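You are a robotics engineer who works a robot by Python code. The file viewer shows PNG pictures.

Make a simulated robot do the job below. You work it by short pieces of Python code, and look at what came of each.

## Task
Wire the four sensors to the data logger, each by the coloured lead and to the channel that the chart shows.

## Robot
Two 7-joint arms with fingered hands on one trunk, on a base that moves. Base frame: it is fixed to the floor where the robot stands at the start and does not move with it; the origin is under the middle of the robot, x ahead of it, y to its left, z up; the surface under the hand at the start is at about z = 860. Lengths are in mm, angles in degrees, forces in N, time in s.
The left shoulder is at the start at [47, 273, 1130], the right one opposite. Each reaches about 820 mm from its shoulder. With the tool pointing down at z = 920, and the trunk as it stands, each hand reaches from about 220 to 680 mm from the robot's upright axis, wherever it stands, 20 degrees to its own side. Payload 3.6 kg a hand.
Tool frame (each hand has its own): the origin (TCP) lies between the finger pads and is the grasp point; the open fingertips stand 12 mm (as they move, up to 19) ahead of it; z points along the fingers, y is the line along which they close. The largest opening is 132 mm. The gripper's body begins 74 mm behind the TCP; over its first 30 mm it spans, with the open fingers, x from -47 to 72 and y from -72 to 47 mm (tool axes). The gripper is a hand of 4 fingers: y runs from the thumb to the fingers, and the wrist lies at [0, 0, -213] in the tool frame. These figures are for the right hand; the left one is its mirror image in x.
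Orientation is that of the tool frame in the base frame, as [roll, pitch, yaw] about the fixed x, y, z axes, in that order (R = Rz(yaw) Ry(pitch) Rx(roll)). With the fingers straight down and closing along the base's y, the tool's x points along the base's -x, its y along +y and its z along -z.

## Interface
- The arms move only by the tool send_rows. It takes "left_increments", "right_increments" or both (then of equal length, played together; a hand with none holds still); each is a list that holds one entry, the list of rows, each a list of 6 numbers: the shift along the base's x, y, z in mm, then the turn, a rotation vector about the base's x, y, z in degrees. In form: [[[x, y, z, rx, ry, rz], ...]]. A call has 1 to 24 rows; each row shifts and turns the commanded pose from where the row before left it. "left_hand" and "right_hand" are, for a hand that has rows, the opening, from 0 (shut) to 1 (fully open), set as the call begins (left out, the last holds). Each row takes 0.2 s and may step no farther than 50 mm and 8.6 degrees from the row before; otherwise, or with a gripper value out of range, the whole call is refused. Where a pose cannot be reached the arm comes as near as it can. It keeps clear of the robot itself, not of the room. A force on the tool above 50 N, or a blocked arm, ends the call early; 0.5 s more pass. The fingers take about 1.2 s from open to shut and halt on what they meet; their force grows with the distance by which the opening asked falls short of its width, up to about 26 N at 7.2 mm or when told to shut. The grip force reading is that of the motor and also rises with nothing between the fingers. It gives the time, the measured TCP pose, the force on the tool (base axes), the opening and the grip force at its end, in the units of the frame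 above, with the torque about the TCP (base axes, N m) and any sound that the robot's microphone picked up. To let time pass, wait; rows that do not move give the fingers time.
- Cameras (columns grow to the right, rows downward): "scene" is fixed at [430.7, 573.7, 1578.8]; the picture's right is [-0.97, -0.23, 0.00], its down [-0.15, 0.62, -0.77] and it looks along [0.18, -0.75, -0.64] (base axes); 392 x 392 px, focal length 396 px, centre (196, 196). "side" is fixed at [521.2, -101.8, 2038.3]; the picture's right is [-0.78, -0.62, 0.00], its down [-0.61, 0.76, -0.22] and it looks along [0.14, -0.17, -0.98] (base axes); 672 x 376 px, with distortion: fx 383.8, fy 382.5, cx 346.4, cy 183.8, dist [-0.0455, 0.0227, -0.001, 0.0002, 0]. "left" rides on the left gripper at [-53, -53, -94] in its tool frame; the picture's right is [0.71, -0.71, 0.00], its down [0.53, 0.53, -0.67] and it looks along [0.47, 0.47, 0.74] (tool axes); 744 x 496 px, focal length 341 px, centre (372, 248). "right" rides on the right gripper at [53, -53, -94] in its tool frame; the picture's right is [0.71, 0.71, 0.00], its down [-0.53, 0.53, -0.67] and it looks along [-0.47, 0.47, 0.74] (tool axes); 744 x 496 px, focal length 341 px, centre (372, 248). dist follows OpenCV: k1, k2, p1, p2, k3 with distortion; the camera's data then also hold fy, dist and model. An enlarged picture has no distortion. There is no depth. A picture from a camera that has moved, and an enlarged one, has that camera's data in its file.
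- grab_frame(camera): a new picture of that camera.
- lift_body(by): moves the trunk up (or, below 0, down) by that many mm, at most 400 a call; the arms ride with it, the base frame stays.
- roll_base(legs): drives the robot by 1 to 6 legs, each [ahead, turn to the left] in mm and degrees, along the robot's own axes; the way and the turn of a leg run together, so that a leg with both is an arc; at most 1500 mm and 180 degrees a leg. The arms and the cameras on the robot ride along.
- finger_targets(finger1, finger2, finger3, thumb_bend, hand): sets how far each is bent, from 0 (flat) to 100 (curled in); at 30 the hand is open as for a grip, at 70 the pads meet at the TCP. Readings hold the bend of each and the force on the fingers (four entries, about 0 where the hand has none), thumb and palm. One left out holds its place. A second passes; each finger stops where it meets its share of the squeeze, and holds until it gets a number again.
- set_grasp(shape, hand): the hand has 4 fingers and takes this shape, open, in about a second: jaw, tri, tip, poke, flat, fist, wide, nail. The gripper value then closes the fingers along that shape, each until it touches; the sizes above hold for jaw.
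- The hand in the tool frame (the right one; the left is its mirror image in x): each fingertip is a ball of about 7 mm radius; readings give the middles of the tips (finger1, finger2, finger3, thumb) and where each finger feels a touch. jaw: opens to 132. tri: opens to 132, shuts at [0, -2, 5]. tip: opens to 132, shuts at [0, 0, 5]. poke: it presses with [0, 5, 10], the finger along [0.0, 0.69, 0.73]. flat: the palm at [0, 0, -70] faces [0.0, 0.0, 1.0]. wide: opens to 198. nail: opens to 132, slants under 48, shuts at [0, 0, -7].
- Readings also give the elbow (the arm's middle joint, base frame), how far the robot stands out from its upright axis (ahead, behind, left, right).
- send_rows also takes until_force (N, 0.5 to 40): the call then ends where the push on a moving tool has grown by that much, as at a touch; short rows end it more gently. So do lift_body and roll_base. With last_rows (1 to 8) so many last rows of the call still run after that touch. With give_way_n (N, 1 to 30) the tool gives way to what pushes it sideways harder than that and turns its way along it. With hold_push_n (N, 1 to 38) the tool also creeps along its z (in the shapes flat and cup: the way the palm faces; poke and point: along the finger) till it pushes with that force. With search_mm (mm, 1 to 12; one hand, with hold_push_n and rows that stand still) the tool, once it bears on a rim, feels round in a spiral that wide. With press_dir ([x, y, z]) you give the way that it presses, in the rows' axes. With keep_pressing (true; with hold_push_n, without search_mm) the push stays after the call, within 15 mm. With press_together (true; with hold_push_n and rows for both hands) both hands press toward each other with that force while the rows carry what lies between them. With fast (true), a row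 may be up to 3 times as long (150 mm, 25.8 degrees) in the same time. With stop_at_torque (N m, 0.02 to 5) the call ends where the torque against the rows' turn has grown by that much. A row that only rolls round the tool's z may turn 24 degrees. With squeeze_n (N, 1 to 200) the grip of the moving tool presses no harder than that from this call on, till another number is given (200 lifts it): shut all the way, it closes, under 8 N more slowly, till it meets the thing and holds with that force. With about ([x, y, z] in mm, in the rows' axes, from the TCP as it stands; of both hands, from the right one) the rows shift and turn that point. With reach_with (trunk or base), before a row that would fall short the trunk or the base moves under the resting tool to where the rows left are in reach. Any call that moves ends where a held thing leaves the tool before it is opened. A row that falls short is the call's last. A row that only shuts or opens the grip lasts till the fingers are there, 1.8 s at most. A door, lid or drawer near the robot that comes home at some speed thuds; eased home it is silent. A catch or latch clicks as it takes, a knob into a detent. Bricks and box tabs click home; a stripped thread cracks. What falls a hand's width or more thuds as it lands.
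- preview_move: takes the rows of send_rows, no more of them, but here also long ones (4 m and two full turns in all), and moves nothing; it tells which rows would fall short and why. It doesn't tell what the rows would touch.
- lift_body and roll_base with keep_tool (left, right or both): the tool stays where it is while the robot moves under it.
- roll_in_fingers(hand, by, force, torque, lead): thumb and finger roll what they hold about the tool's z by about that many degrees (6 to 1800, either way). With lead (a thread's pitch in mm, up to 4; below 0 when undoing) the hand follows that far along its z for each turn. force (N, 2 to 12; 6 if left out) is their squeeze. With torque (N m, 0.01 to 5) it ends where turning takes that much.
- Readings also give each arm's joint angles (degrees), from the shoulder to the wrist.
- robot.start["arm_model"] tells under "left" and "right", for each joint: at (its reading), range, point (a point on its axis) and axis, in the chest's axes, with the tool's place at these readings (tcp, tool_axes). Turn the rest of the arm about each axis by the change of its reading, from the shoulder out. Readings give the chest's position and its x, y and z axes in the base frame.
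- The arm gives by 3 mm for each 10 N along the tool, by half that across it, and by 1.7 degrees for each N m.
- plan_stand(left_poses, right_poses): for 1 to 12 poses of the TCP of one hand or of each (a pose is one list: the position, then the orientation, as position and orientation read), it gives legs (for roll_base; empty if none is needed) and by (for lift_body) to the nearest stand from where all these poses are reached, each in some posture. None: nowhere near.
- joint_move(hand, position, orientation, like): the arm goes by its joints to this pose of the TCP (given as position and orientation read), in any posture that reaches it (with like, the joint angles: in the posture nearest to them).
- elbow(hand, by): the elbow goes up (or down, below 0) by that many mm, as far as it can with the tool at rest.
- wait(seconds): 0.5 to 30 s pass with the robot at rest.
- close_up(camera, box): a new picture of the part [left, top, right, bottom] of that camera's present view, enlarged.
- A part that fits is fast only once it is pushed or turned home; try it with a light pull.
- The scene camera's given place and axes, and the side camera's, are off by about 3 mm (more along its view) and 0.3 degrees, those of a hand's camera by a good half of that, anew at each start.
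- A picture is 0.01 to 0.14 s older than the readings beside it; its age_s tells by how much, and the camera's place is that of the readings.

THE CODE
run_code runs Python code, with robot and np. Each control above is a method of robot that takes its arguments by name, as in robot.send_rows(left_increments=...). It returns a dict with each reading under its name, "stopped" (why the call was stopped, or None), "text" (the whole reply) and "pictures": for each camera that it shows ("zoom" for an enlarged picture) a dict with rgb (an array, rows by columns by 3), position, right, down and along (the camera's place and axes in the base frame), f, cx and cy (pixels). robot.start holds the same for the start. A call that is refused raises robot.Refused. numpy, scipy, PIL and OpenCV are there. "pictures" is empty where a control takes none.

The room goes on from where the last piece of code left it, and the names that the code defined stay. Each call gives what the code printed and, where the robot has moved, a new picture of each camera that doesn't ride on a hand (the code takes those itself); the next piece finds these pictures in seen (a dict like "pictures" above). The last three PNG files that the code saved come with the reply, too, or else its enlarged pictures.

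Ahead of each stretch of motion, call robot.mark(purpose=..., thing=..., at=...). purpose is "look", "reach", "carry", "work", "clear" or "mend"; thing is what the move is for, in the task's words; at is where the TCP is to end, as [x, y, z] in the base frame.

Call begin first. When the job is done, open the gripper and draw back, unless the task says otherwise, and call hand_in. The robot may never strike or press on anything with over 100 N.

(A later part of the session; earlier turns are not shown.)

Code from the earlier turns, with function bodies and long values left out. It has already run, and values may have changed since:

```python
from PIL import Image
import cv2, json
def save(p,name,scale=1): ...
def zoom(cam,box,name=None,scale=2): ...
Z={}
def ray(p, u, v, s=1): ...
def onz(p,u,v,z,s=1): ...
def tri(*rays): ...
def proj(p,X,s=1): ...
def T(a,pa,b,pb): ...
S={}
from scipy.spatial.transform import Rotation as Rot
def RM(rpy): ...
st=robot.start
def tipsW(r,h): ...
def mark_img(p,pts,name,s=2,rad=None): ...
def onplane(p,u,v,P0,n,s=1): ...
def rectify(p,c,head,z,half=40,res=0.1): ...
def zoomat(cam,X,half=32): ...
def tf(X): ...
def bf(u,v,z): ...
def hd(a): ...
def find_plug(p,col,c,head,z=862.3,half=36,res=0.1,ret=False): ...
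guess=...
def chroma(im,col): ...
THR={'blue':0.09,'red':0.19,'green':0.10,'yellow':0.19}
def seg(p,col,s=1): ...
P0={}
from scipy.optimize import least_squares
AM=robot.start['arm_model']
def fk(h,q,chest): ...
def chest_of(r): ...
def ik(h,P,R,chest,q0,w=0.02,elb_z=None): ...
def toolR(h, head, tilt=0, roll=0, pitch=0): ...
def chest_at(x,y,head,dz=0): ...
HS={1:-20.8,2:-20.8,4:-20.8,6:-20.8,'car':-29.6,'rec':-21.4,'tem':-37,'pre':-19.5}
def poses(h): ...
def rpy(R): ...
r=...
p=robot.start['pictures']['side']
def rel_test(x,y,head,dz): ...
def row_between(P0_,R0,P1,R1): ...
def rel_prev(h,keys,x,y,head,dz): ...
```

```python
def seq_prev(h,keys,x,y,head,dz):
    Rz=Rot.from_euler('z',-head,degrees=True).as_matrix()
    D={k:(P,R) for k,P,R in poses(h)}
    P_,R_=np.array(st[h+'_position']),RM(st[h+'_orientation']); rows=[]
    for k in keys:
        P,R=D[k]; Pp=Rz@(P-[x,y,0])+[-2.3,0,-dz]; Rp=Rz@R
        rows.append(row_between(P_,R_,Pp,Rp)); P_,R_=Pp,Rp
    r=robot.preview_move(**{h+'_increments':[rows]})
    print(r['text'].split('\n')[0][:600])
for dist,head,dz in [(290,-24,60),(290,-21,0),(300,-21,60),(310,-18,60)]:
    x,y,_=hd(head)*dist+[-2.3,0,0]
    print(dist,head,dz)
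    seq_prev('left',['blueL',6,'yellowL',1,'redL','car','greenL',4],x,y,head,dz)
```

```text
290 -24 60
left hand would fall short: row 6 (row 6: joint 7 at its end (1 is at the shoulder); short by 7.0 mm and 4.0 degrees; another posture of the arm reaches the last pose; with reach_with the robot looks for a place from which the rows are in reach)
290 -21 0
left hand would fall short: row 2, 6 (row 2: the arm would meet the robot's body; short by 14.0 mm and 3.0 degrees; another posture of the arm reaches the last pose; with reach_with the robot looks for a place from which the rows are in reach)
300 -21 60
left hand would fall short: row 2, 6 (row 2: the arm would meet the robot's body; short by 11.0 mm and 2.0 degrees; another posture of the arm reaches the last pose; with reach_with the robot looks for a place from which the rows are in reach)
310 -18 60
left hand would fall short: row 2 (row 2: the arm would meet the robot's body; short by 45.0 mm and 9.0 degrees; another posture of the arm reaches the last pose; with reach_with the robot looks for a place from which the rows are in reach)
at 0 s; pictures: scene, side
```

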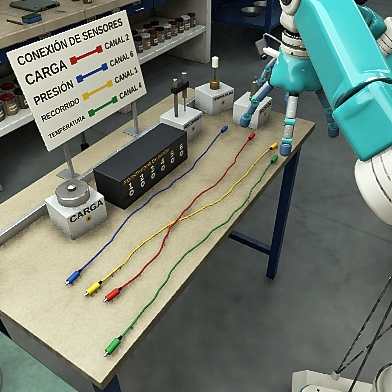

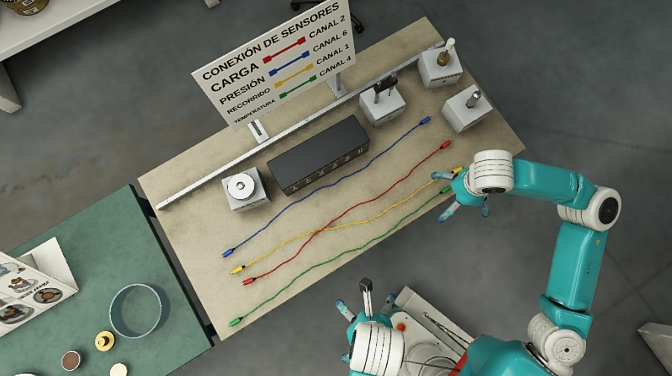

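```python
KEYS=['position','orientation','contact_force','torque','opening','grasp_force','shape','bend','finger forces','fingertips','joint angles','elbow']
cur={'r':st}
def show(r,h=None,keys=None):
    cur['r']=r
    print('t',r.get('time_s'),'stopped',r.get('stopped'))
    known=[a+'_'+k for a in('left','right') for k in KEYS]+['time_s','trunk travel','robot x','stands out','chest ']
    for line in r['text'].split('\n'):
        if not any(line.startswith(k) for k in known): print('  >',line[:400])
    if h:
        for k in (keys or KEYS): print('  ',k,r.get(h+'_'+k))
robot.mark(purpose='reach',thing='the leads on the table',at=[584,-382,1238])
r=robot.roll_base(legs=[[0,-30],[280,0]])
show(r,'left'); print(r['robot x, y, heading'],r['chest position'],r['right_position'])
```

```text
t 4.1 stopped None
   position [593.1, -373.7, 1237.0]
   orientation [-180.0, -0.2, 149.9]
   contact_force [0.3, 0.6, 0.1]
   torque [-0.01, 0.03, 0.03]
   opening 132.1
   grasp_force 0.1
   shape jaw
   bend [30.0, 30.0, 30.0, 30.0]
   finger forces [0.1, 0.0, 0.0, 0.1, 0.0, 0.0]
   fingertips [[-72.5, 0.1, 4.7], [0.4, 72.7, 4.9], [72.3, -0.4, 4.8], [-0.4, -73.2, 4.8]]
   joint angles [132.5, 16.5, -70.1, 42.2, -61.5, 115.2, -26.7]
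   elbow [581.5, -117.0, 1319.4]
[249.1, -135.0, -30.1] [259.2, -137.2, 1097.6] [414.2, -692.8, 1148.4]
at 4 s; pictures: scene, side
```

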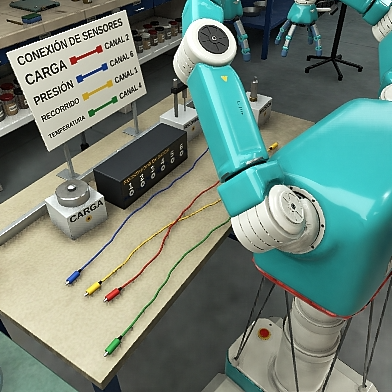

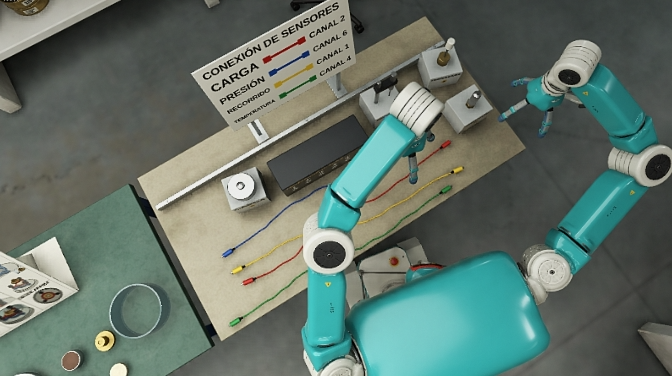

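```python
for k in ('blueR','redR','yellowR'):
    col,c,h=guess[k]; p=zoomat('side',[c[0],c[1],862]); o=find_plug(p,col,c,h); P0[k]=o; print(k,o)
col,c,h=guess['greenR']; p=zoomat('side',[c[0],c[1],862]); P0['greenR']=find_plug(p,col,c,h); print(P0['greenR'])
F={}
F['L1']=robot.grab_frame(camera='left')['pictures']['left']; F['R1']=robot.grab_frame(camera='right')['pictures']['right']
F['L0']=st['pictures']['left'];F['R0']=st['pictures']['right']
POSE={'L0':st,'R0':st,'L1':cur['r'],'R1':cur['r']}
pts=[S[k] for k in S]+[P0[k][0] for k in P0]
mark_img(F['L1'],pts,'a.png',1.5); mark_img(F['R1'],pts,'b.png',1.5)
ch=chest_of(cur['r'])
c,a=P0['blueL'][:2]
Ppre=c-hd(a)*24+[0,0,11+70]; Rpre=toolR('left',a,4)
q,e=ik('left',Ppre,Rpre,ch,[70,60,-50,80,110,-85,60],w=0.01,elb_z=1170); print(q,e)
q0=np.array(cur['r']['left_joint angles'])
P_0=fk('left',q0,ch)[0]
for s in np.linspace(0,1,11):
    P,R,pp=fk('left',q0+(q-q0)*s,ch); d=Ppre-P_0; t=np.clip((P-P_0)@d/(d@d),0,1)
    print(round(s,1),tf(P),round(np.linalg.norm(P-P_0-t*d)),R[:,2])
```

```text
blueR (array([ 584.53, -563.81,  862.3 ]), np.float64(-97.03323444825779), np.float64(28.400000000000002), np.float64(63.50000000000001))
redR (array([ 517.18, -612.73,  862.3 ]), np.float64(-106.02361453933302), np.float64(14.200000000000001), np.float64(33.0))
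yellowR (array([ 437.73, -566.04,  862.3 ]), np.float64(-118.2742657037657), np.float64(14.8), np.float64(33.5))
(array([ 430.4 , -490.83,  862.3 ]), np.float64(-109.54284500756862), np.float64(14.0), np.float64(32.900000000000006))
[ 67.98  93.94 -62.22 109.44  97.76 -88.95  90.73] 0.002565292546107153
0.0 [ 683.94 -144.3  1239.36] 0 [-0.  0. -1.]
0.1 [ 688.48 -183.77 1244.79] 40 [-0.34 -0.32 -0.88]
0.2 [ 703.05 -202.87 1286.02] 77 [-0.58 -0.59 -0.57]
0.3 [ 747.31 -190.55 1340.95] 128 [-0.59 -0.79 -0.17]
0.4 [ 822.99 -144.08 1378.34] 197 [-0.37 -0.91  0.17]
0.5 [ 912.73  -68.92 1371.9 ] 274 [ 0.02 -0.95  0.31]
0.6 [ 987.14   23.8  1311.67] 324 [ 0.41 -0.89  0.2 ]
0.7 [1016.66  120.99 1208.45] 321 [ 0.66 -0.74 -0.13]
0.8 [ 983.4   211.12 1090.19] 257 [ 0.68 -0.5  -0.54]
0.9 [888.71 286.53 991.97] 144 [ 0.43 -0.22 -0.87]
1.0 [753.71 344.33 943.3 ] 0 [ 0.02  0.07 -1.  ]
at 4 s; pictures: a.png, b.png
```

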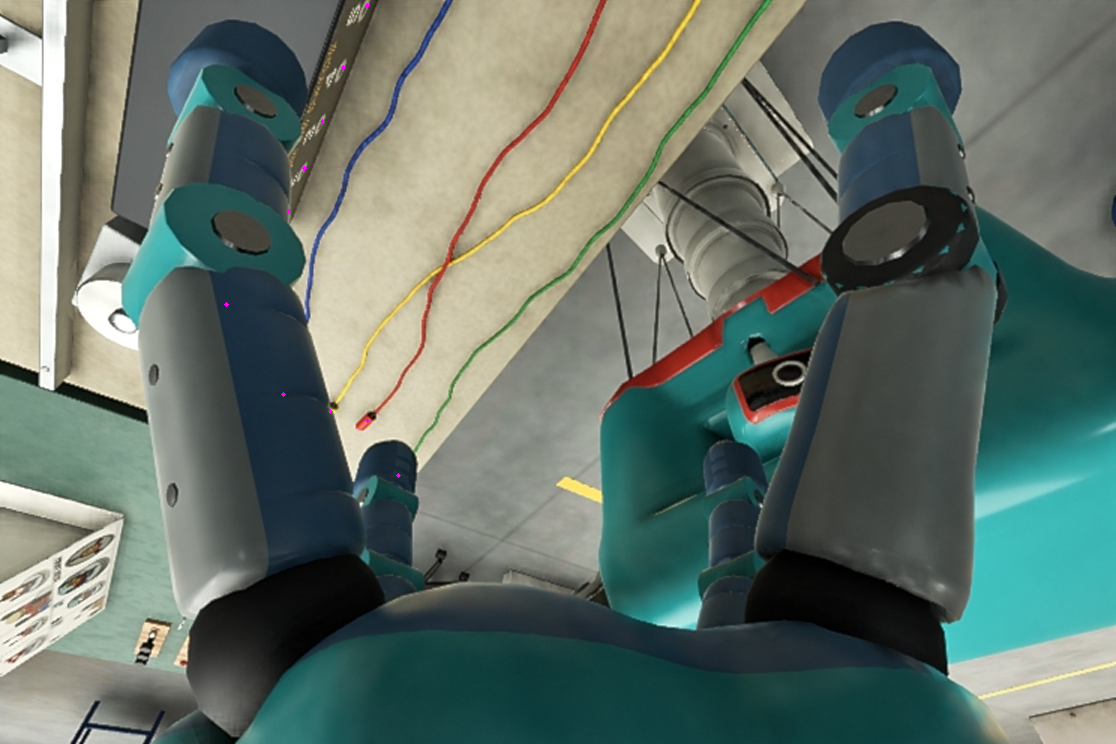

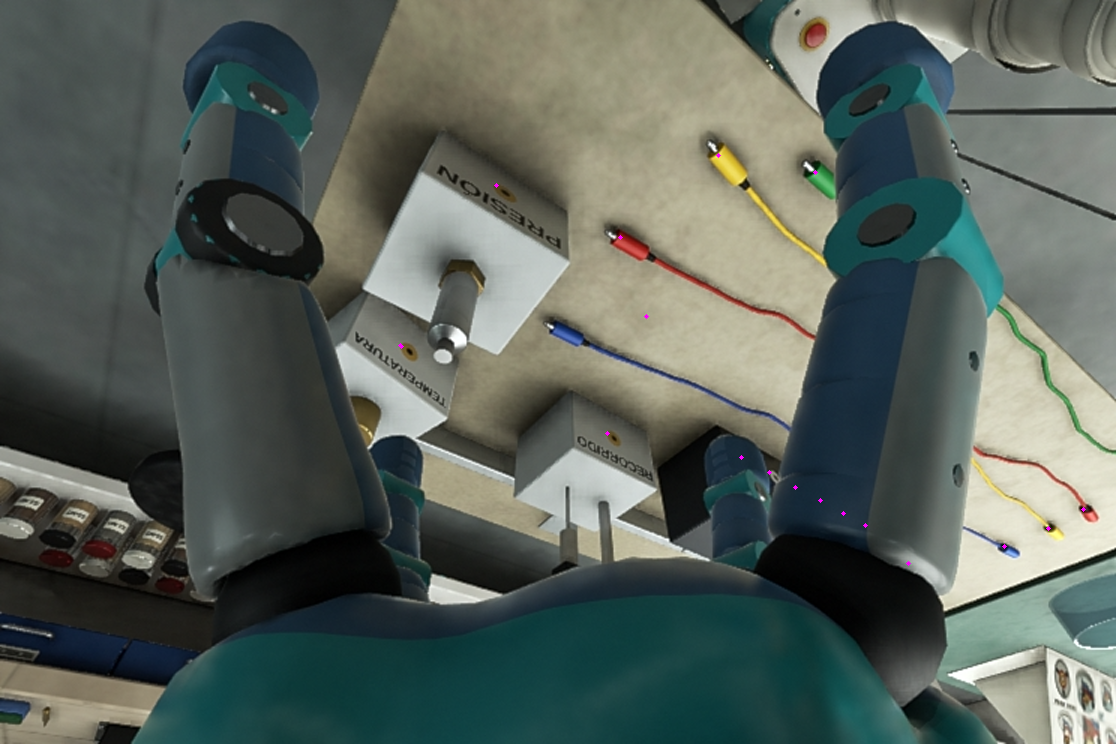

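```python
P0['blueR']=(np.array([617.16,-638.43,862.3]),-106.8,14.3,33.5)
sc=st['pictures']['scene']; sd=st['pictures']['side']
for a,b in [((8,54),(241,100)),((125,10),(345,-6)),((48,151),(268,128)),((146,93),(351,64))]:
    pass
pz=zoom('side',[130,0,550,350]); pc=zoom('scene',[0,0,160,160])
for a,b in [((15,131),(356,160)),((119,371),(442,281)),((358,228),(706,132))]:
    X,e=tri(ray(pc,*a,1),ray(pz,*b,2)); print('chart',tf(X),e)
ch=chest_of(cur['r'])
AMr=AM['left']['range']; keep=list(AMr[6]); AMr[6]=[-260,260]
for roll in (0,-10,-20,-30,-40):
  for tilt in (4,):
    R=toolR('left',HS['car'],tilt,roll); 
    Pp=S['car']-hd(HS['car'])*30; P=Pp-R@np.array([11,11,11.])
    out=[]
    for ez in (1000,1050,1100,1150,1200,1250):
        q,e=ik('left',P,R,ch,[70,60,-60,100,-90,85,-170],w=0.01,elb_z=ez); out.append((ez,round(q[6]),round(q[5]),round(q[4])))
    print(roll,tilt,out)
AMr[6]=keep
```

```text
chart [1088.9   163.24 1237.44] [0.9145978344142667, 0.9145978344138194]
chart [1037.1   163.79  984.32] [3.466132058003401, 3.466132058003516]
chart [1046.86 -265.61  980.17] [1.2467355821019237, 1.246735582101903]
0 4 [(1000, -183, 112, -109), (1050, -180, 101, -100), (1100, -179, 90, -93), (1150, -179, 80, -87), (1200, -180, 69, -81), (1250, -183, 57, -73)]
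-10 4 [(1000, -179, 115, -113), (1050, -176, 108, -107), (1100, -174, 98, -100), (1150, -172, 88, -94), (1200, -172, 77, -89), (1250, -173, 65, -82)]
-20 4 [(1000, -174, 115, -114), (1050, -173, 115, -113), (1100, -170, 105, -106), (1150, -167, 95, -100), (1200, -166, 84, -94), (1250, -166, 72, -87)]
-30 4 [(1000, -169, 115, -115), (1050, -168, 115, -114), (1100, -166, 112, -111), (1150, -163, 102, -104), (1200, -161, 91, -97), (1250, -160, 78, -90)]
-40 4 [(1000, -163, 115, -114), (1050, -163, 115, -113), (1100, -162, 115, -112), (1150, -159, 108, -107), (1200, -157, 97, -99), (1250, -155, 83, -91)]
at 4 s; pictures: 096_zoom.png, 097_zoom.png
```

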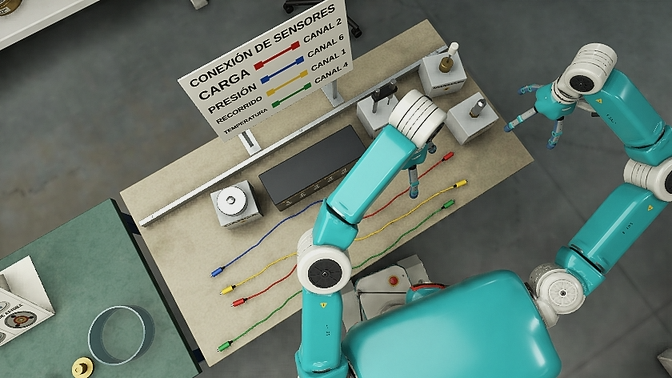

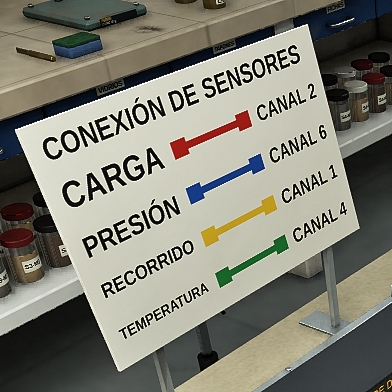

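```python
from scipy.spatial.transform import Slerp
from scipy.interpolate import PchipInterpolator, CubicSpline
def pose(h,r=None):
    r=r or cur['r']; return np.array(r[h+'_position'],float),RM(r[h+'_orientation'])
def path_rows(P,R,wps,vmax=42,wmax=7.5,nmin=2,ease=True):
    # smooth path from (P,R) through the waypoints [(P,R),...]
    Ps=np.array([P]+[w[0] for w in wps],float); Rs=Rot.from_matrix([R]+[w[1] for w in wps])
    cost=[max(np.linalg.norm(Ps[i+1]-Ps[i])/vmax,np.degrees((Rs[i+1]*Rs[i].inv()).magnitude())/wmax,1e-3) for i in range(len(wps))]
    s=np.concatenate([[0],np.cumsum(cost)]); fP=PchipInterpolator(s,Ps); fR=Slerp(s,Rs)
    n=max(nmin,int(np.ceil(s[-1])))
    while True:
        w=np.ones(n)
        if ease and n>=4: w[0]=.55; w[-1]=.35; w[-2]=.75
        t=np.concatenate([[0],np.cumsum(w)])/w.sum()*s[-1]; t[-1]=s[-1]
        pp=fP(t); rr=fR(np.clip(t,0,s[-1]))
        rows=[[*(pp[i+1]-pp[i]),*np.degrees((rr[i+1]*rr[i].inv()).as_rotvec())] for i in range(n)]
        a=np.array(rows)
        if np.linalg.norm(a[:,:3],axis=1).max()<=min(49.5,vmax*1.18) and np.linalg.norm(a[:,3:],axis=1).max()<=8.5: break
        n+=1
    return [[float(x) for x in row] for row in rows]
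def send(h,rows,**kw):
    r=robot.send_rows(**{h+'_increments':[rows]},**kw); cur['r']=r; return r
def go(h,wps,vmax=42,wmax=7.5,nmin=2,check=True,**kw):
    P,R=pose(h); rows=path_rows(P,R,wps,vmax,wmax,nmin)
    assert len(rows)<=24,len(rows)
    if check:
        t=robot.preview_move(**{h+'_increments':[rows]})['text']
        if 'every row is in reach' not in t: raise RuntimeError(t[:500])
    return send(h,rows,**kw)
def prev(h,wps):
    P,R=pose(h); rows=[]
    for P1,R1 in wps: rows.append(row_between(P,R,P1,R1)); P,R=P1,R1
    return robot.preview_move(**{h+'_increments':[rows]})['text'].split('\n')[0]
def PIN(h): return np.array([11. if h=='left' else -11.,11.,11.])   # pinch point in the tool frame
def tcp_for(h,pinch,R): return np.array(pinch)-R@PIN(h)
def pickpose(h,c,a,up=0,tilt=5,back=8):
    R=toolR(h,a,tilt); return tcp_for(h,np.array(c)-hd(a)*back+[0,0,up],R),R
def sockpose(h,k,gap,tilt=5,roll=0,up=0):
    R=toolR(h,HS[k],tilt,roll); return tcp_for(h,S[k]-hd(HS[k])*(33+gap)+[0,0,up],R),R
w=[]
for pk,k,roll in [('blueL',6,0),('yellowL',1,0),('redL','car',-28),('greenL',4,0)]:
    c,a=P0[pk][:2]
    w+=[pickpose('left',c,a,60),pickpose('left',c,a,0),pickpose('left',c,a,100),sockpose('left',k,40,roll=roll,up=40),sockpose('left',k,-10,roll=roll),sockpose('left',k,10,roll=roll,up=80)]
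print(prev('left',w))
```

```text
Traceback (most recent call last):
  File "code21", line 45, in <module>
    print(prev('left',w))
          ~~~~^^^^^^^^^^
  File "code21", line 34, in prev
    return robot.preview_move(**{h+'_increments':[rows]})['text'].split('\n')[0]
           ~~~~~~~~~~~~~~~~~~^^^^^^^^^^^^^^^^^^^^^^^^^^^^
Refused: row 22 goes too far
at 4 s; pictures: scene, side
```

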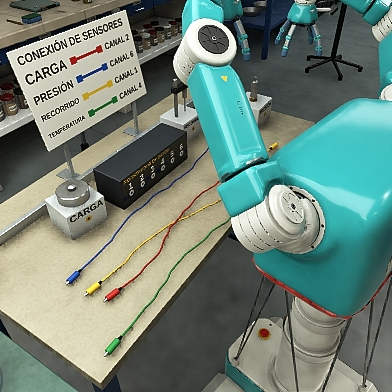

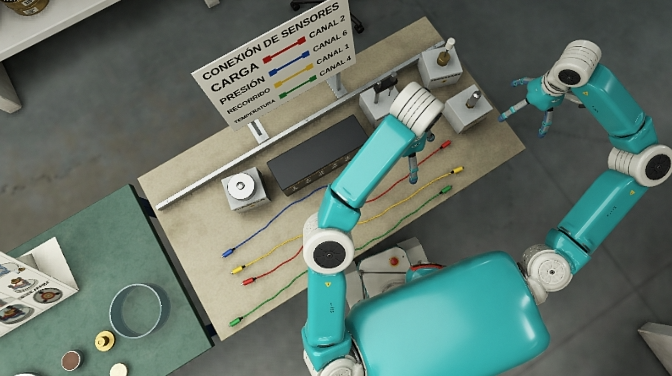

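```python
print(prev('left',w[:18]))
print(prev('left',w[12:]))
```

```text
every row is in reach
every row is in reach
at 4 s; pictures: scene, side
```

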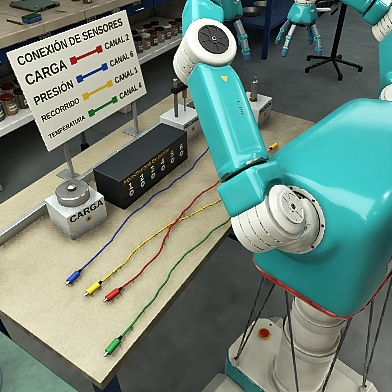

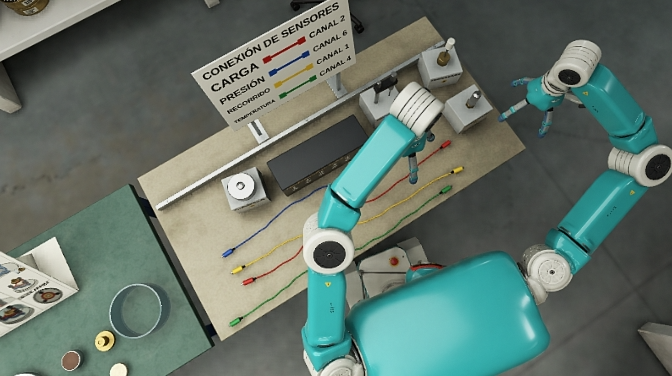

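```python
c,a=P0['blueL'][:2]
Pp,Rp=pickpose('left',c,a,55)
robot.mark(purpose='reach',thing='blue lead, left plug',at=[float(x) for x in pickpose('left',c,a,0)[0]])
r=robot.set_grasp(shape='wide',hand='left'); show(r,'left',['opening','bend','fingertips'])
P,R=pose('left')
mid=(P*0.3+Pp*0.7+[0,0,25],Slerp([0,1],Rot.from_matrix([R,Rp]))(0.75).as_matrix())
r=go('left',[mid,(Pp,Rp)],left_hand=0.8); show(r,'left',['position','orientation','opening','bend','fingertips','joint angles','elbow'])
print(Pp,rpy(Rp))
r=robot.finger_targets(finger2=53,finger3=53,hand='left'); show(r,'left')
F['L2']=robot.grab_frame(camera='left')['pictures']['left']; POSE['L2']=r
mark_img(F['L2'],[c]+list(tipsW(r,'left')),'a.png',1.5,7)
```

```text
t 5.0 stopped None
   opening 191.5
   bend [0.0, 0.0, 0.0, 7.0]
   fingertips [[-103.9, -0.4, -17.2], [-0.5, 103.2, -18.6], [103.7, -0.1, -18.2], [0.1, -101.7, -14.6]]
t 9.1 stopped None
  > left joints allow a turn about the tool's z of: [80.0, -260.0]
   position [825.6, 60.5, 928.5]
   orientation [176.5, -3.4, 118.5]
   opening 158.9
   bend [17.0, 17.0, 17.0, 8.0]
   fingertips [[-86.1, 0.7, -2.9], [-0.2, 85.7, -3.6], [86.2, -0.7, -3.1], [-0.1, -85.8, -3.2]]
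   joint angles [87.3, 95.2, -87.9, 111.1, -81.3, 81.5, -88.8]
   elbow [661.2, 278.8, 1193.1]
[826.22  61.02 926.9 ] [176.45997524264365, -3.5332871946308035, 118.49877321930745]
t 10.3 stopped None
  > left_mean force: [-0.21, -0.19, -0.19]
  > right_mean force: [-0.02, 0.01, 0.05]
   position [824.9, 61.6, 927.8]
   orientation [176.5, -3.4, 118.5]
   contact_force [-0.3, 0.3, -0.5]
   torque [0.01, 0.01, 0.02]
   opening 106.9
   grasp_force 0.2
   shape fingers
   bend [17.0, 50.0, 50.0, 31.0]
   finger forces [0.0, 0.0, 0.1, 0.0, 0.0, 0.0]
   fingertips [[-86.1, 0.7, -2.9], [0.2, 39.9, 7.4], [40.4, -0.6, 7.1], [-0.1, -85.8, -3.2]]
   joint angles [87.4, 95.1, -87.8, 111.2, -81.2, 81.5, -88.7]
   elbow [662.3, 277.3, 1194.2]
at 10 s; pictures: scene, side, a.png
```

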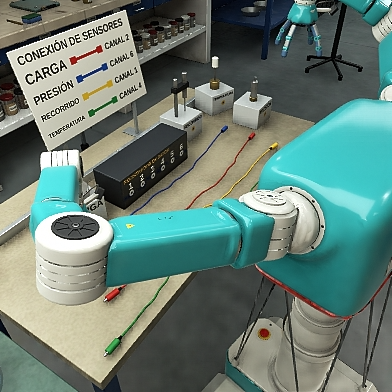

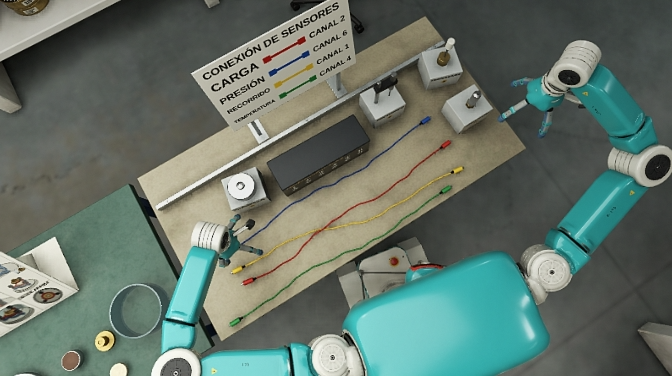

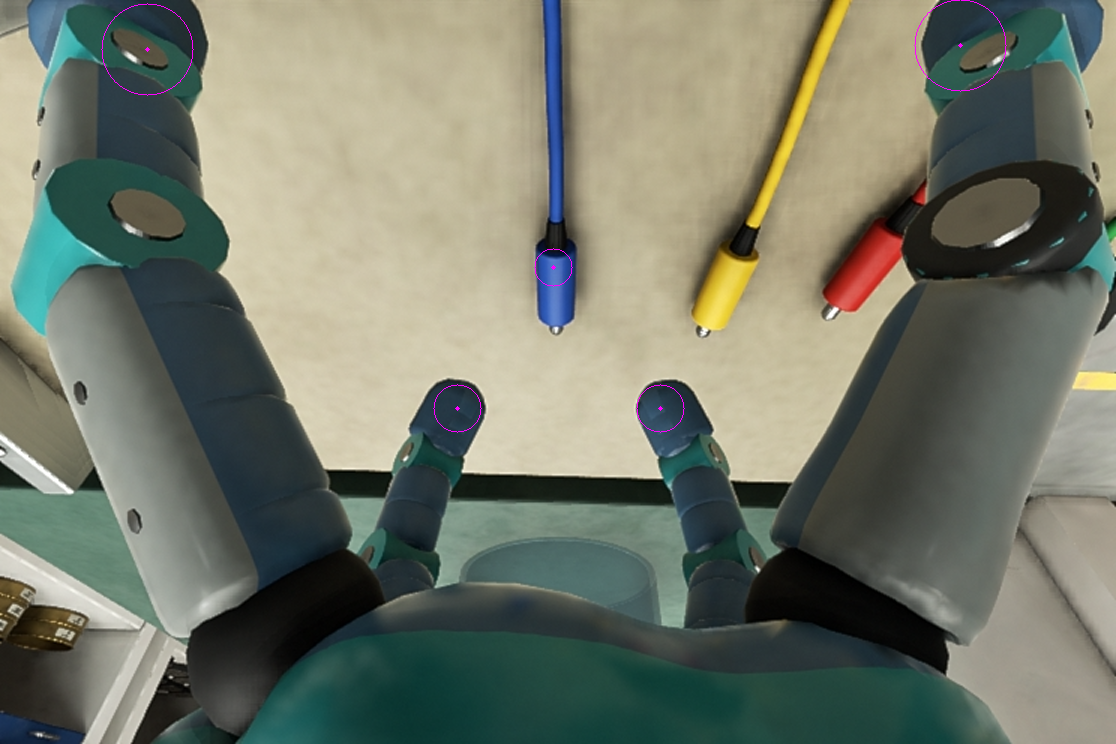

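```python
r=robot.grab_frame(camera='left'); print(r['text'][:1500])
Z['L2f']=zoom('left',[222,230,522,430],'a.png',1.5)
Z['L2p']=zoom('left',[330,120,600,300],'b.png',1.5)
p=zoomat('side',np.array(cur['r']['left_position'])+[0,0,40],34); mark_img(p,list(tipsW(cur['r'],'left')),'c.png',2,7); Z['sdh']=p
```

```text
taken
at 10 s; pictures: a.png, b.png, c.png
```

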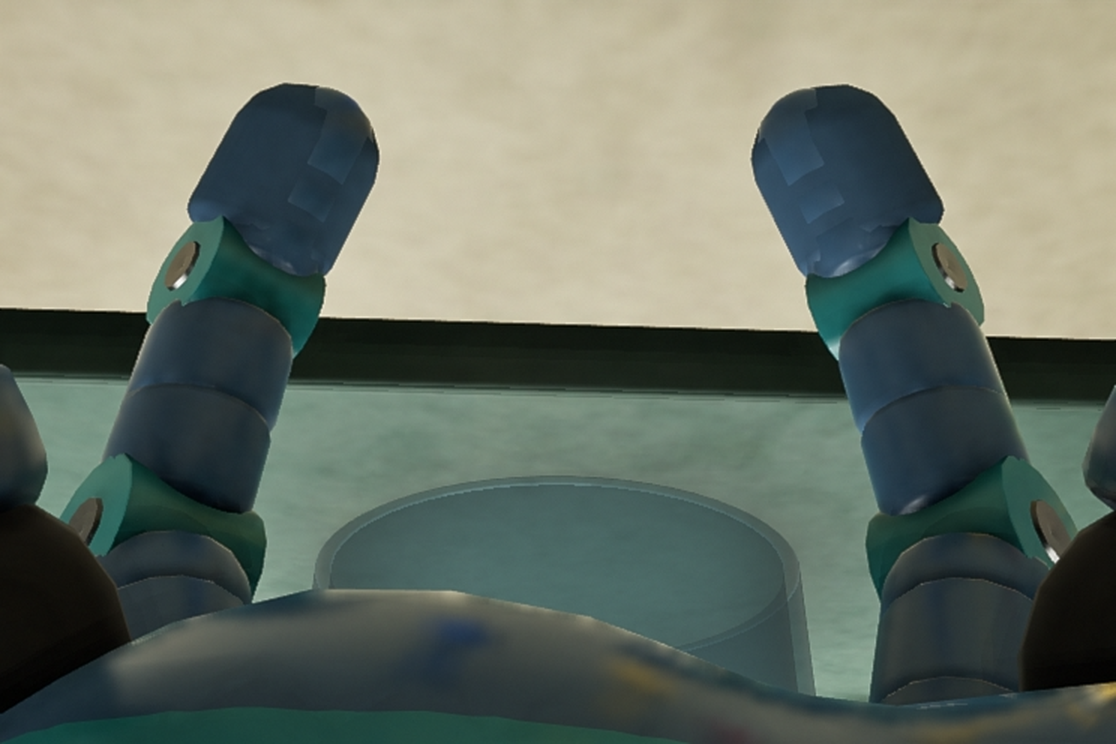

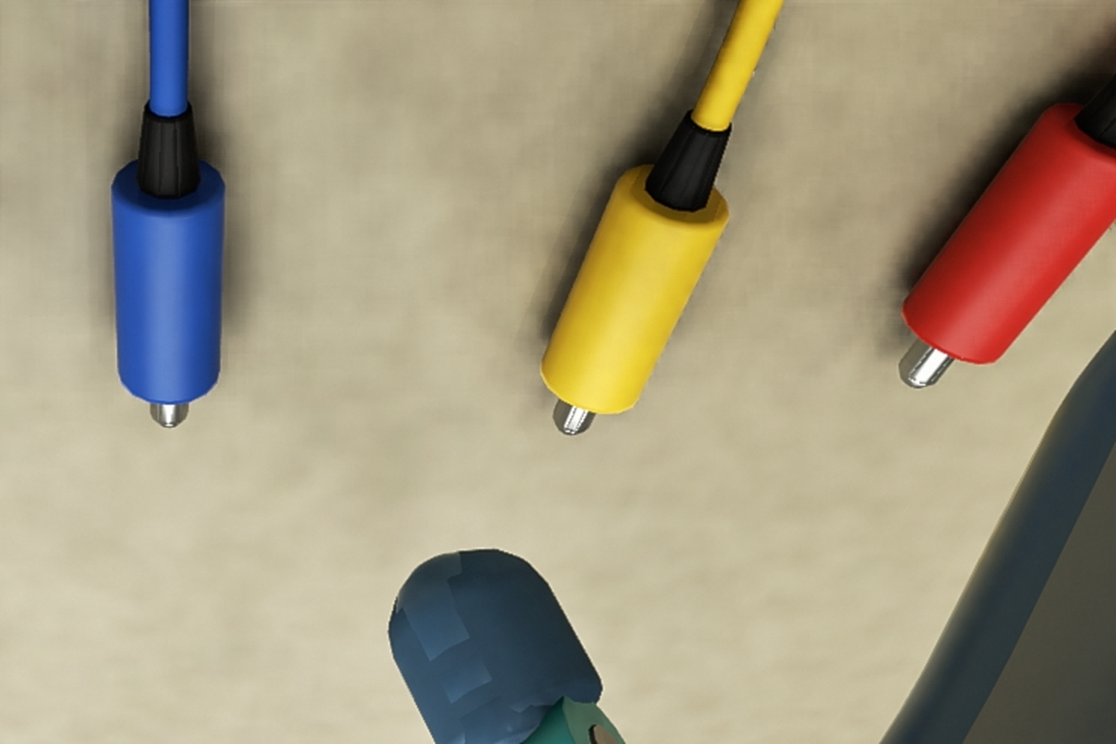

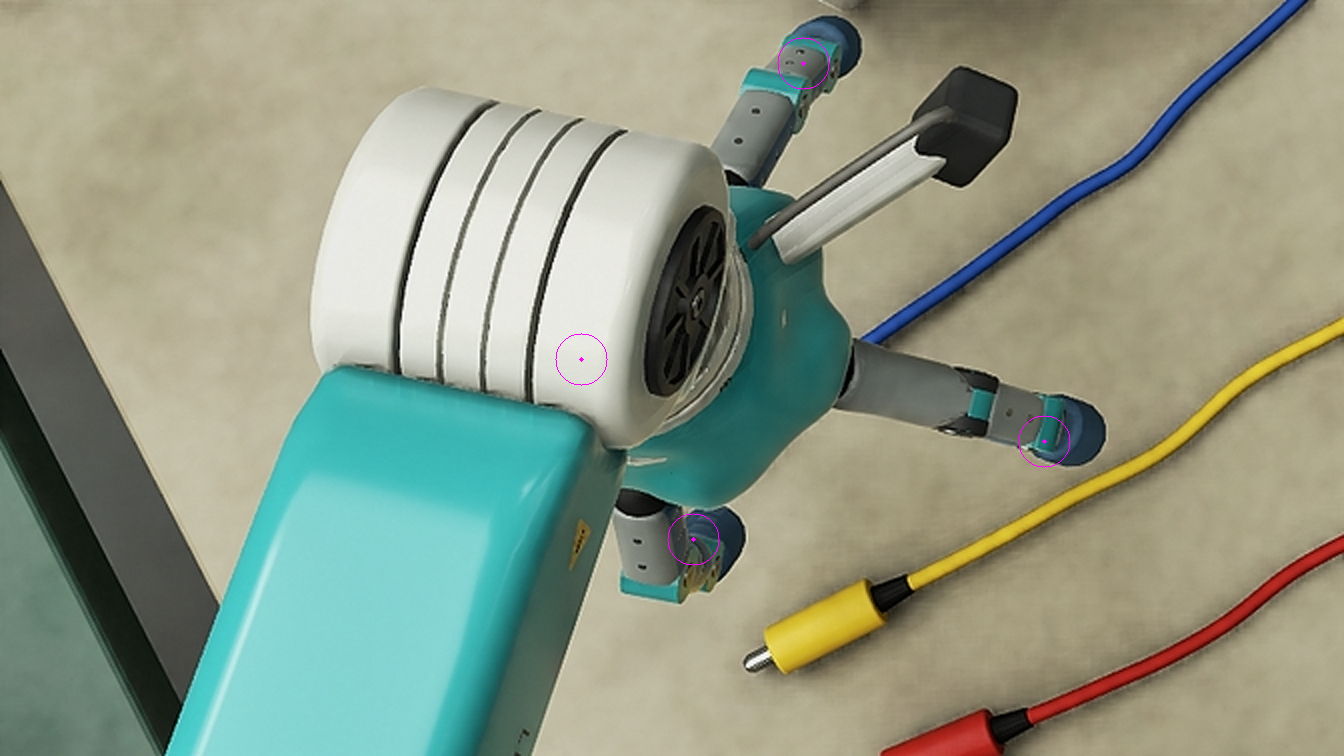

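```python
P,R=pose('left')
for n,uv,ax,off in [('f2 dist',(182,265),0,-8),('f2 mid',(85,523),0,-9.5),('f3 dist',(950,265),1,-8),('f3 mid',(1051,530),1,-9.5)]:
    X=onplane(Z['L2f'],*uv,P+R[:,ax]*off,R[:,ax],1.5); print(n,(X-P)@R)
for n,uv,ax in [('f2 tip in',(379,160),0),('f2 end',(300,84),0),('f2 out',(215,150),0),('f3 tip in',(752,160),1),('f3 end',(833,85),1)]:
    X=onplane(Z['L2f'],*uv,P,R[:,ax],1.5); print(n,(X-P)@R)
# ring centre on a face plane
def rect_plane(p,c,ex,ey,half,res):
    n=int(2*half/res); g=(np.arange(n)+.5)*res-half
    Pm=np.array(c)[None,None]+g[None,:,None]*ex+g[:,None,None]*ey
    v=Pm-p['position']; zz=v@p['along']
    u=p['f']*(v@p['right'])/zz+p['cx']-.5; w=p.get('fy',p['f'])*(v@p['down'])/zz+p['cy']-.5
    return cv2.remap(np.asarray(p['rgb']).astype(np.uint8),u.astype(np.float32),w.astype(np.float32),cv2.INTER_CUBIC)
def find_ring(p,c,head,dark,half=26,res=0.1,ret=False,search=14):
    ex=hd(head-90); ey=np.array([0,0,-1.]); c=np.array(c,float)
    im=rect_plane(p,c,ex,ey,half,res); f=im.astype(np.float32)
    g=f.mean(2) if dark else chroma(im,'yellow')
    yy,xx=np.mgrid[-120:121,-120:121]*res; rr=np.hypot(xx,yy)
    pos=((rr>4.2)&(rr<8.2)).astype(np.float32); neg=((rr>9.8)&(rr<11.5)).astype(np.float32); ng2=(rr<2.2).astype(np.float32)
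    K=pos/pos.sum()-.7*neg/neg.sum()-.3*ng2/ng2.sum()
    sc=cv2.filter2D(g,-1,K); n=sc.shape[0]; gy,gx=(np.mgrid[:n,:n]+.5)*res-half
    sc[np.hypot(gx,gy)>search]=-1e9
    iy,ix=np.unravel_index(np.argmax(sc),sc.shape); cx,cy=gx[iy,ix],gy[iy,ix]
    gs=cv2.GaussianBlur(g,(0,0),1.2); rad=9
    for it in range(3):
        ang=np.radians(np.arange(0,360,4.)); rs=np.arange(6.5,11.5,.05)
        X=(cx+rs[None]*np.cos(ang)[:,None]+half)/res-.5; Y=(cy+rs[None]*np.sin(ang)[:,None]+half)/res-.5
        pr=cv2.remap(gs,X.astype(np.float32),Y.astype(np.float32),cv2.INTER_LINEAR)
        d=-np.gradient(cv2.GaussianBlur(pr,(0,0),2,sigmaY=.01),axis=1); k=d.argmax(1); stg=d.max(1)
        ok=stg>.35*np.median(stg)
        ex_,ey_=cx+rs[k]*np.cos(ang),cy+rs[k]*np.sin(ang)
        s=least_squares(lambda t:(np.hypot(ex_-t[0],ey_-t[1])-t[2])[ok],[cx,cy,rad],loss='cauchy',f_scale=.1)
        cx,cy,rad=s.x
    out=(c+cx*ex+cy*ey,rad,float(np.median(np.abs(s.fun))))
    if ret:
        cv2.circle(im,(int((cx+half)/res),int((cy+half)/res)),int(rad/res),(255,0,255),1); return out,im
    return out
HS[3]=HS[5]=-20.8
def camvec(p,X):
    v=np.array(X)-p['position']; v=np.array([v@p['right'],v@p['down'],v@p['along']]); return v/np.linalg.norm(v)
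OBS=[]   # (camera, pose id, point, picture pose, direction in the camera)
def addobs(cam,pid,name,p,X):
    OBS.append(dict(cam=cam,pid=pid,name=name,pos=np.array(p['position'],float),R=np.column_stack([p['right'],p['down'],p['along']]),d=camvec(p,X)))
ims=[]
for k in [1,2,3,4,5,6,'car','rec','tem','pre']:
    for cam in('scene','side'):
        p=zoomat(cam,S[k]); o,im=find_ring(p,S[k],HS[k],isinstance(k,int),ret=True,search=3)
        print(k,cam,o[0]-S[k],round(o[1],2),round(o[2],2)); ims.append(cv2.resize(im,(208,208),interpolation=cv2.INTER_AREA))
        addobs(cam,cam,k,p,o[0])
Image.fromarray(np.vstack([np.hstack(ims[i:i+5]) for i in range(0,20,5)])).save('a.png')
```

```text
f2 dist [-8.   46.26 -9.35]
f2 mid [ -9.5   47.76 -37.77]
f3 dist [52.07 -8.   -5.99]
f3 mid [ 53.67  -9.5  -36.15]
f2 tip in [-0.   25.15 -3.25]
f2 end [ 0.   44.95 23.21]
f2 out [-0.   63.83 24.72]
f3 tip in [29.47 -0.   -0.33]
f3 end [50.88 -0.   27.54]
1 scene [-0.06 -0.16 -0.16] 9.03 0.03
1 side [-0.03 -0.08  0.4 ] 8.94 0.16
2 scene [-0.12 -0.31 -0.07] 9.08 0.03
2 side [-0.01 -0.01 -0.01] 9.05 0.17
3 scene [-0.05 -0.12 -0.1 ] 9.06 0.04
3 side [0.01 0.03 0.38] 8.97 0.14
4 scene [-0.11 -0.28  0.09] 9.09 0.05
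4 side [0.03 0.07 0.03] 9.04 0.14
5 scene [-0.17 -0.46  0.12] 9.06 0.05
5 side [-0.02 -0.04  0.27] 8.97 0.15
6 scene [-0.12 -0.32 -0.31] 9.07 0.07
6 side [ 0.03  0.09 -0.05] 9.04 0.2
car scene [-1.54 -2.71 -1.45] 8.59 1.01
car side [-0.04 -0.08 -0.03] 8.88 0.18
rec scene [-0.13 -0.34 -0.38] 8.97 0.11
rec side [0.11 0.29 0.68] 8.91 0.19
tem scene [-0.12 -0.15 -0.45] 8.86 0.09
tem side [-0.08 -0.11 -0.34] 8.85 0.1
pre scene [0.19 0.54 0.08] 8.83 0.15
pre side [0.79 2.22 5.07] 8.87 0.47
at 10 s; pictures: a.png
```

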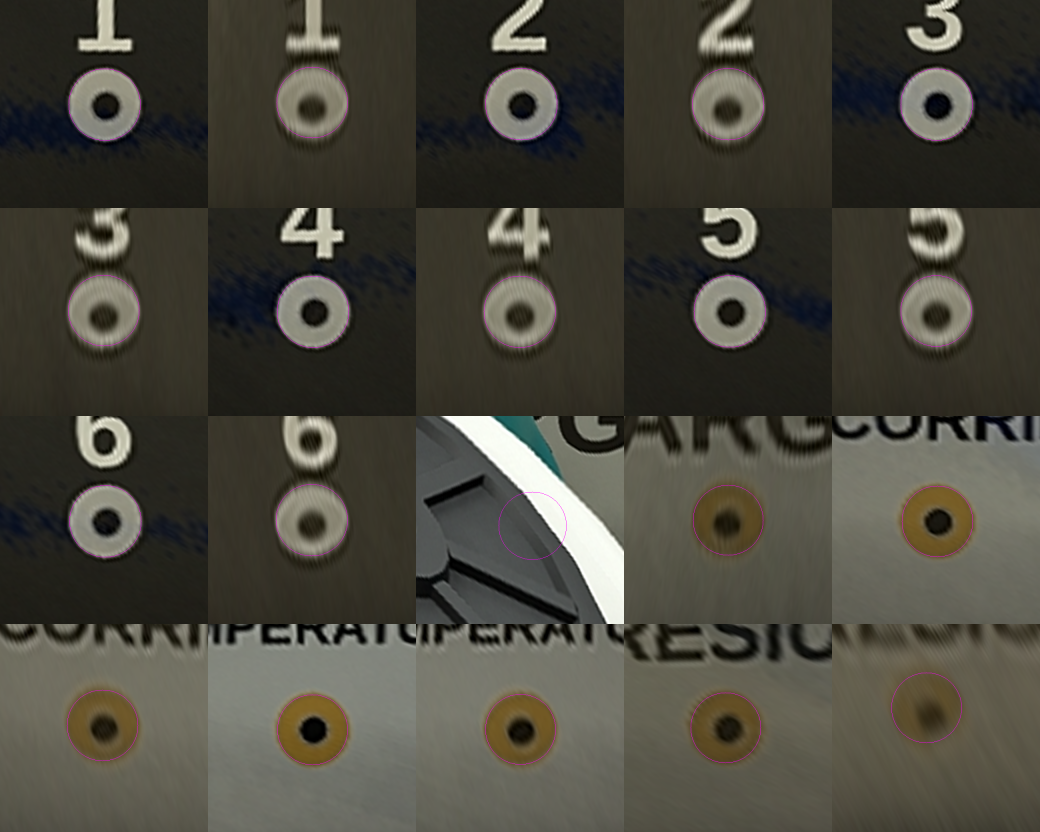

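```python
OBS=[o for o in OBS if not((o['name']=='car' and o['cam']=='scene') or (o['name']=='pre' and o['cam']=='side'))]
o=find_ring(Z['sc_car'],S['car'],HS['car'],False,search=3); print(o); addobs('scene','scene','car',Z['sc_car'],o[0])
def projN(p,X):
    v=np.asarray(X,float)-p['position']; z=v@p['along']
    return np.stack([p['f']*(v@p['right'])/z+p['cx'],p.get('fy',p['f'])*(v@p['down'])/z+p['cy']],-1)
def axis_of(yaw,pitch): return hd(yaw)*np.cos(np.radians(pitch))+np.array([0,0,np.sin(np.radians(pitch))])
ANG=np.radians(np.arange(0,360,5.))
def barrel_pts(c,ax,r=7.,L=30.,chf=.7):
    e1=np.cross(ax,[0,0,1.]); e1/=np.linalg.norm(e1); e2=np.cross(ax,e1)
    circ=np.cos(ANG)[:,None]*e1+np.sin(ANG)[:,None]*e2
    return np.vstack([c+ax*s+circ*rr for s,rr in[(-L/2,r-chf),(-L/2+chf,r),(L/2-chf,r),(L/2,r-chf)]])
def hull_dist(H,pts):
    H=cv2.convexHull(H.astype(np.float32),returnPoints=False)[:,0] if False else H
    from scipy.spatial import ConvexHull
    eq=ConvexHull(H).equations
    return (pts@eq[:,:2].T+eq[:,2]).max(1)
def plug_edge(p,col,c,thr=None):
    g=cv2.GaussianBlur(chroma(p['rgb'],col),(0,0),.6); up=3
    g=cv2.resize(g,None,fx=up,fy=up,interpolation=cv2.INTER_CUBIC)
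    m=(g>(thr or THR[col])).astype(np.uint8)
    z=(np.array(c)-p['position'])@p['along']; ppm=p['f']/z*up
    k=max(3,int(ppm*6))|1
    sm=cv2.resize(m,None,fx=1/up,fy=1/up,interpolation=cv2.INTER_AREA); ks=max(3,int(ppm/up*6.5))|1
    sm=cv2.morphologyEx(sm,cv2.MORPH_CLOSE,np.ones((max(3,int(ppm/up*1.2))|1,)*2,np.uint8))
    core=cv2.erode(sm,cv2.getStructuringElement(cv2.MORPH_ELLIPSE,(ks,ks)))
    n,lab,stt,cen=cv2.connectedComponentsWithStats(core)
    kk=1+np.argmin(np.linalg.norm(cen[1:]-projN(p,c),axis=1)); kd=int(ks*1.5)|1
    reg=cv2.dilate((lab==kk).astype(np.uint8),cv2.getStructuringElement(cv2.MORPH_ELLIPSE,(kd,kd)))
    m&=cv2.resize(reg,(m.shape[1],m.shape[0]),interpolation=cv2.INTER_NEAREST)
    cs,_=cv2.findContours(m,cv2.RETR_EXTERNAL,cv2.CHAIN_APPROX_NONE); cn=max(cs,key=cv2.contourArea)[:,0].astype(float)
    pts=(cn+.5)/up; pts=pts[::max(1,len(pts)//400)]
    d=hull_dist(pts,pts); return pts[d>-.25*ppm/up], ppm/up
def fit_plug(ps,col,c,yaw,pitch=0,zsig=.01,psig=.01,thr=None,draw=None):
    c=np.array(c,float); E=[plug_edge(p,col,c,thr) for p in ps]
    def f(t,sc=1):
        B=barrel_pts(t[:3],axis_of(t[3],t[4])); out=[]
        for p,(e,ppm) in zip(ps,E): out.append((hull_dist(projN(p,B),e)/ppm-t[5])/.1)
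        return np.concatenate(out+[[(t[2]-c[2])/zsig,(t[4]-pitch)/psig,t[5]/(.1 if zsig<.5 else .002)]])
    t=np.array([*c,yaw,pitch,0.])
    o,d=ray(ps[0],*E[0][0].mean(0)); t[:3]=o+d*(c[2]-o[2])/d[2]
    t=least_squares(f,t,loss='soft_l1',f_scale=5).x
    s=least_squares(f,t,loss='cauchy',f_scale=1.); t=s.x
    if draw:
        ims=[]
        for p,(e,ppm) in zip(ps,E):
            im=cv2.resize(np.asarray(p['rgb']).astype(np.uint8),None,fx=1.5,fy=1.5,interpolation=cv2.INTER_CUBIC); ax=axis_of(t[3],t[4])
            H=cv2.convexHull((projN(p,barrel_pts(t[:3],ax))*1.5*16).astype(np.int32)); cv2.polylines(im,[H],True,(255,0,255),1,cv2.LINE_AA,4)
            for s_ in(15,25):
                u=projN(p,t[:3]+ax*s_)*1.5; cv2.circle(im,(int(u[0]),int(u[1])),2,(0,255,255),-1)
            ims.append(im)
        Image.fromarray(ims[0]).save(draw)
    return dict(c=t[:3],yaw=t[3],pitch=t[4],grow=t[5],res=float(np.median(np.abs(s.fun[:-3]))*.1))
PC={k:np.array(v[0]) for k,v in P0.items()}; PY={k:v[1] for k,v in P0.items()}
def colof(k): return k[:-1]
def see_plug(cam,pid,k,p=None,off=(0,0,0),add=True,draw=None):
    c=PC[k]+off
    if p is None:
        p0=st['pictures'][cam] if cam in('side','scene') else robot.grab_frame(camera=cam)['pictures'][cam]
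        z=(c-p0['position'])@p0['along']; p=zoomat(cam,c,max(32 if cam in('side','scene') else 42,p0['f']*30/z))
    o=fit_plug([p],colof(k),c,PY[k],draw=draw); print(cam,pid,k,o['c']-PC[k],'yaw %.1f grow %.2f res %.2f'%(o['yaw'],o['grow'],o['res']))
    if add: addobs(cam,pid,k,p,o['c'])
    return o
for k in('yellowL','redL','greenL','blueR','redR','yellowR','greenR'): see_plug('side','side',k)
see_plug('side','side','blueL',Z['sd_L'])
for k in('blueL','yellowL','redL'): see_plug('scene','scene',k,Z['sc_L'])
see_plug('scene','scene','greenL',Z['sc_LG'])
for k in('blueR','redR','yellowR','greenR'): see_plug('scene','scene',k,Z['sc_R'])
see_plug('left','L2','blueL',off=(0,7,0),draw='a.png'); see_plug('left','L2','yellowL',off=(0,7,0),draw='b.png')
for k in('blueR','redR','yellowR'): see_plug('right','R1',k,off=(0,7,0),draw='c.png')
```

```text
(array([862.4 , -72.42, 893.93]), np.float64(8.995770551481327), 0.04628912945737529)
side side yellowL [-0.35 -0.72  0.  ] yaw 65.6 grow 0.08 res 0.06
side side redL [-0.21 -0.53  0.  ] yaw 61.0 grow -0.03 res 0.05
side side greenL [-0.33 -0.67  0.  ] yaw 70.6 grow -0.06 res 0.05
side side blueR [0.26 1.1  0.  ] yaw -106.5 grow -0.01 res 0.06
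side side redR [0.15 1.01 0.  ] yaw -106.1 grow 0.05 res 0.06
side side yellowR [0.52 0.85 0.  ] yaw -117.9 grow 0.22 res 0.07
side side greenR [0.09 0.73 0.  ] yaw -109.5 grow 0.02 res 0.05
side side blueL [-0.1  -0.36 -0.  ] yaw 73.4 grow -0.05 res 0.07
scene scene blueL [-0.74  0.41  0.  ] yaw 73.4 grow -0.14 res 0.06
scene scene yellowL [-1.19  0.57  0.  ] yaw 65.5 grow 0.16 res 0.05
scene scene redL [-0.94  0.49  0.  ] yaw 61.3 grow -0.04 res 0.07
scene scene greenL [-1.04 -0.05  0.  ] yaw 70.7 grow -0.10 res 0.04
scene scene blueR [-0.11  0.78  0.  ] yaw -106.4 grow -0.09 res 0.08
scene scene redR [-0.4  -0.52  0.  ] yaw -104.5 grow -0.09 res 0.06
scene scene yellowR [-0.62 -0.64  0.  ] yaw -114.5 grow 0.38 res 0.07
scene scene greenR [-0.5  -0.87 -0.  ] yaw -109.1 grow -0.07 res 0.07
left L2 blueL [ 1.28  7.86 -0.  ] yaw 73.4 grow 0.04 res 0.02
left L2 yellowL [-0.37  7.63 -0.  ] yaw 65.7 grow 0.19 res 0.04
right R1 blueR [ 5.41 10.56  0.  ] yaw -106.7 grow -0.04 res 0.04
right R1 redR [ 4.78 10.59  0.  ] yaw -106.0 grow -0.07 res 0.03
right R1 yellowR [ 4.56 10.41  0.  ] yaw -117.8 grow -0.04 res 0.03
at 10 s; pictures: a.png, b.png, c.png
```

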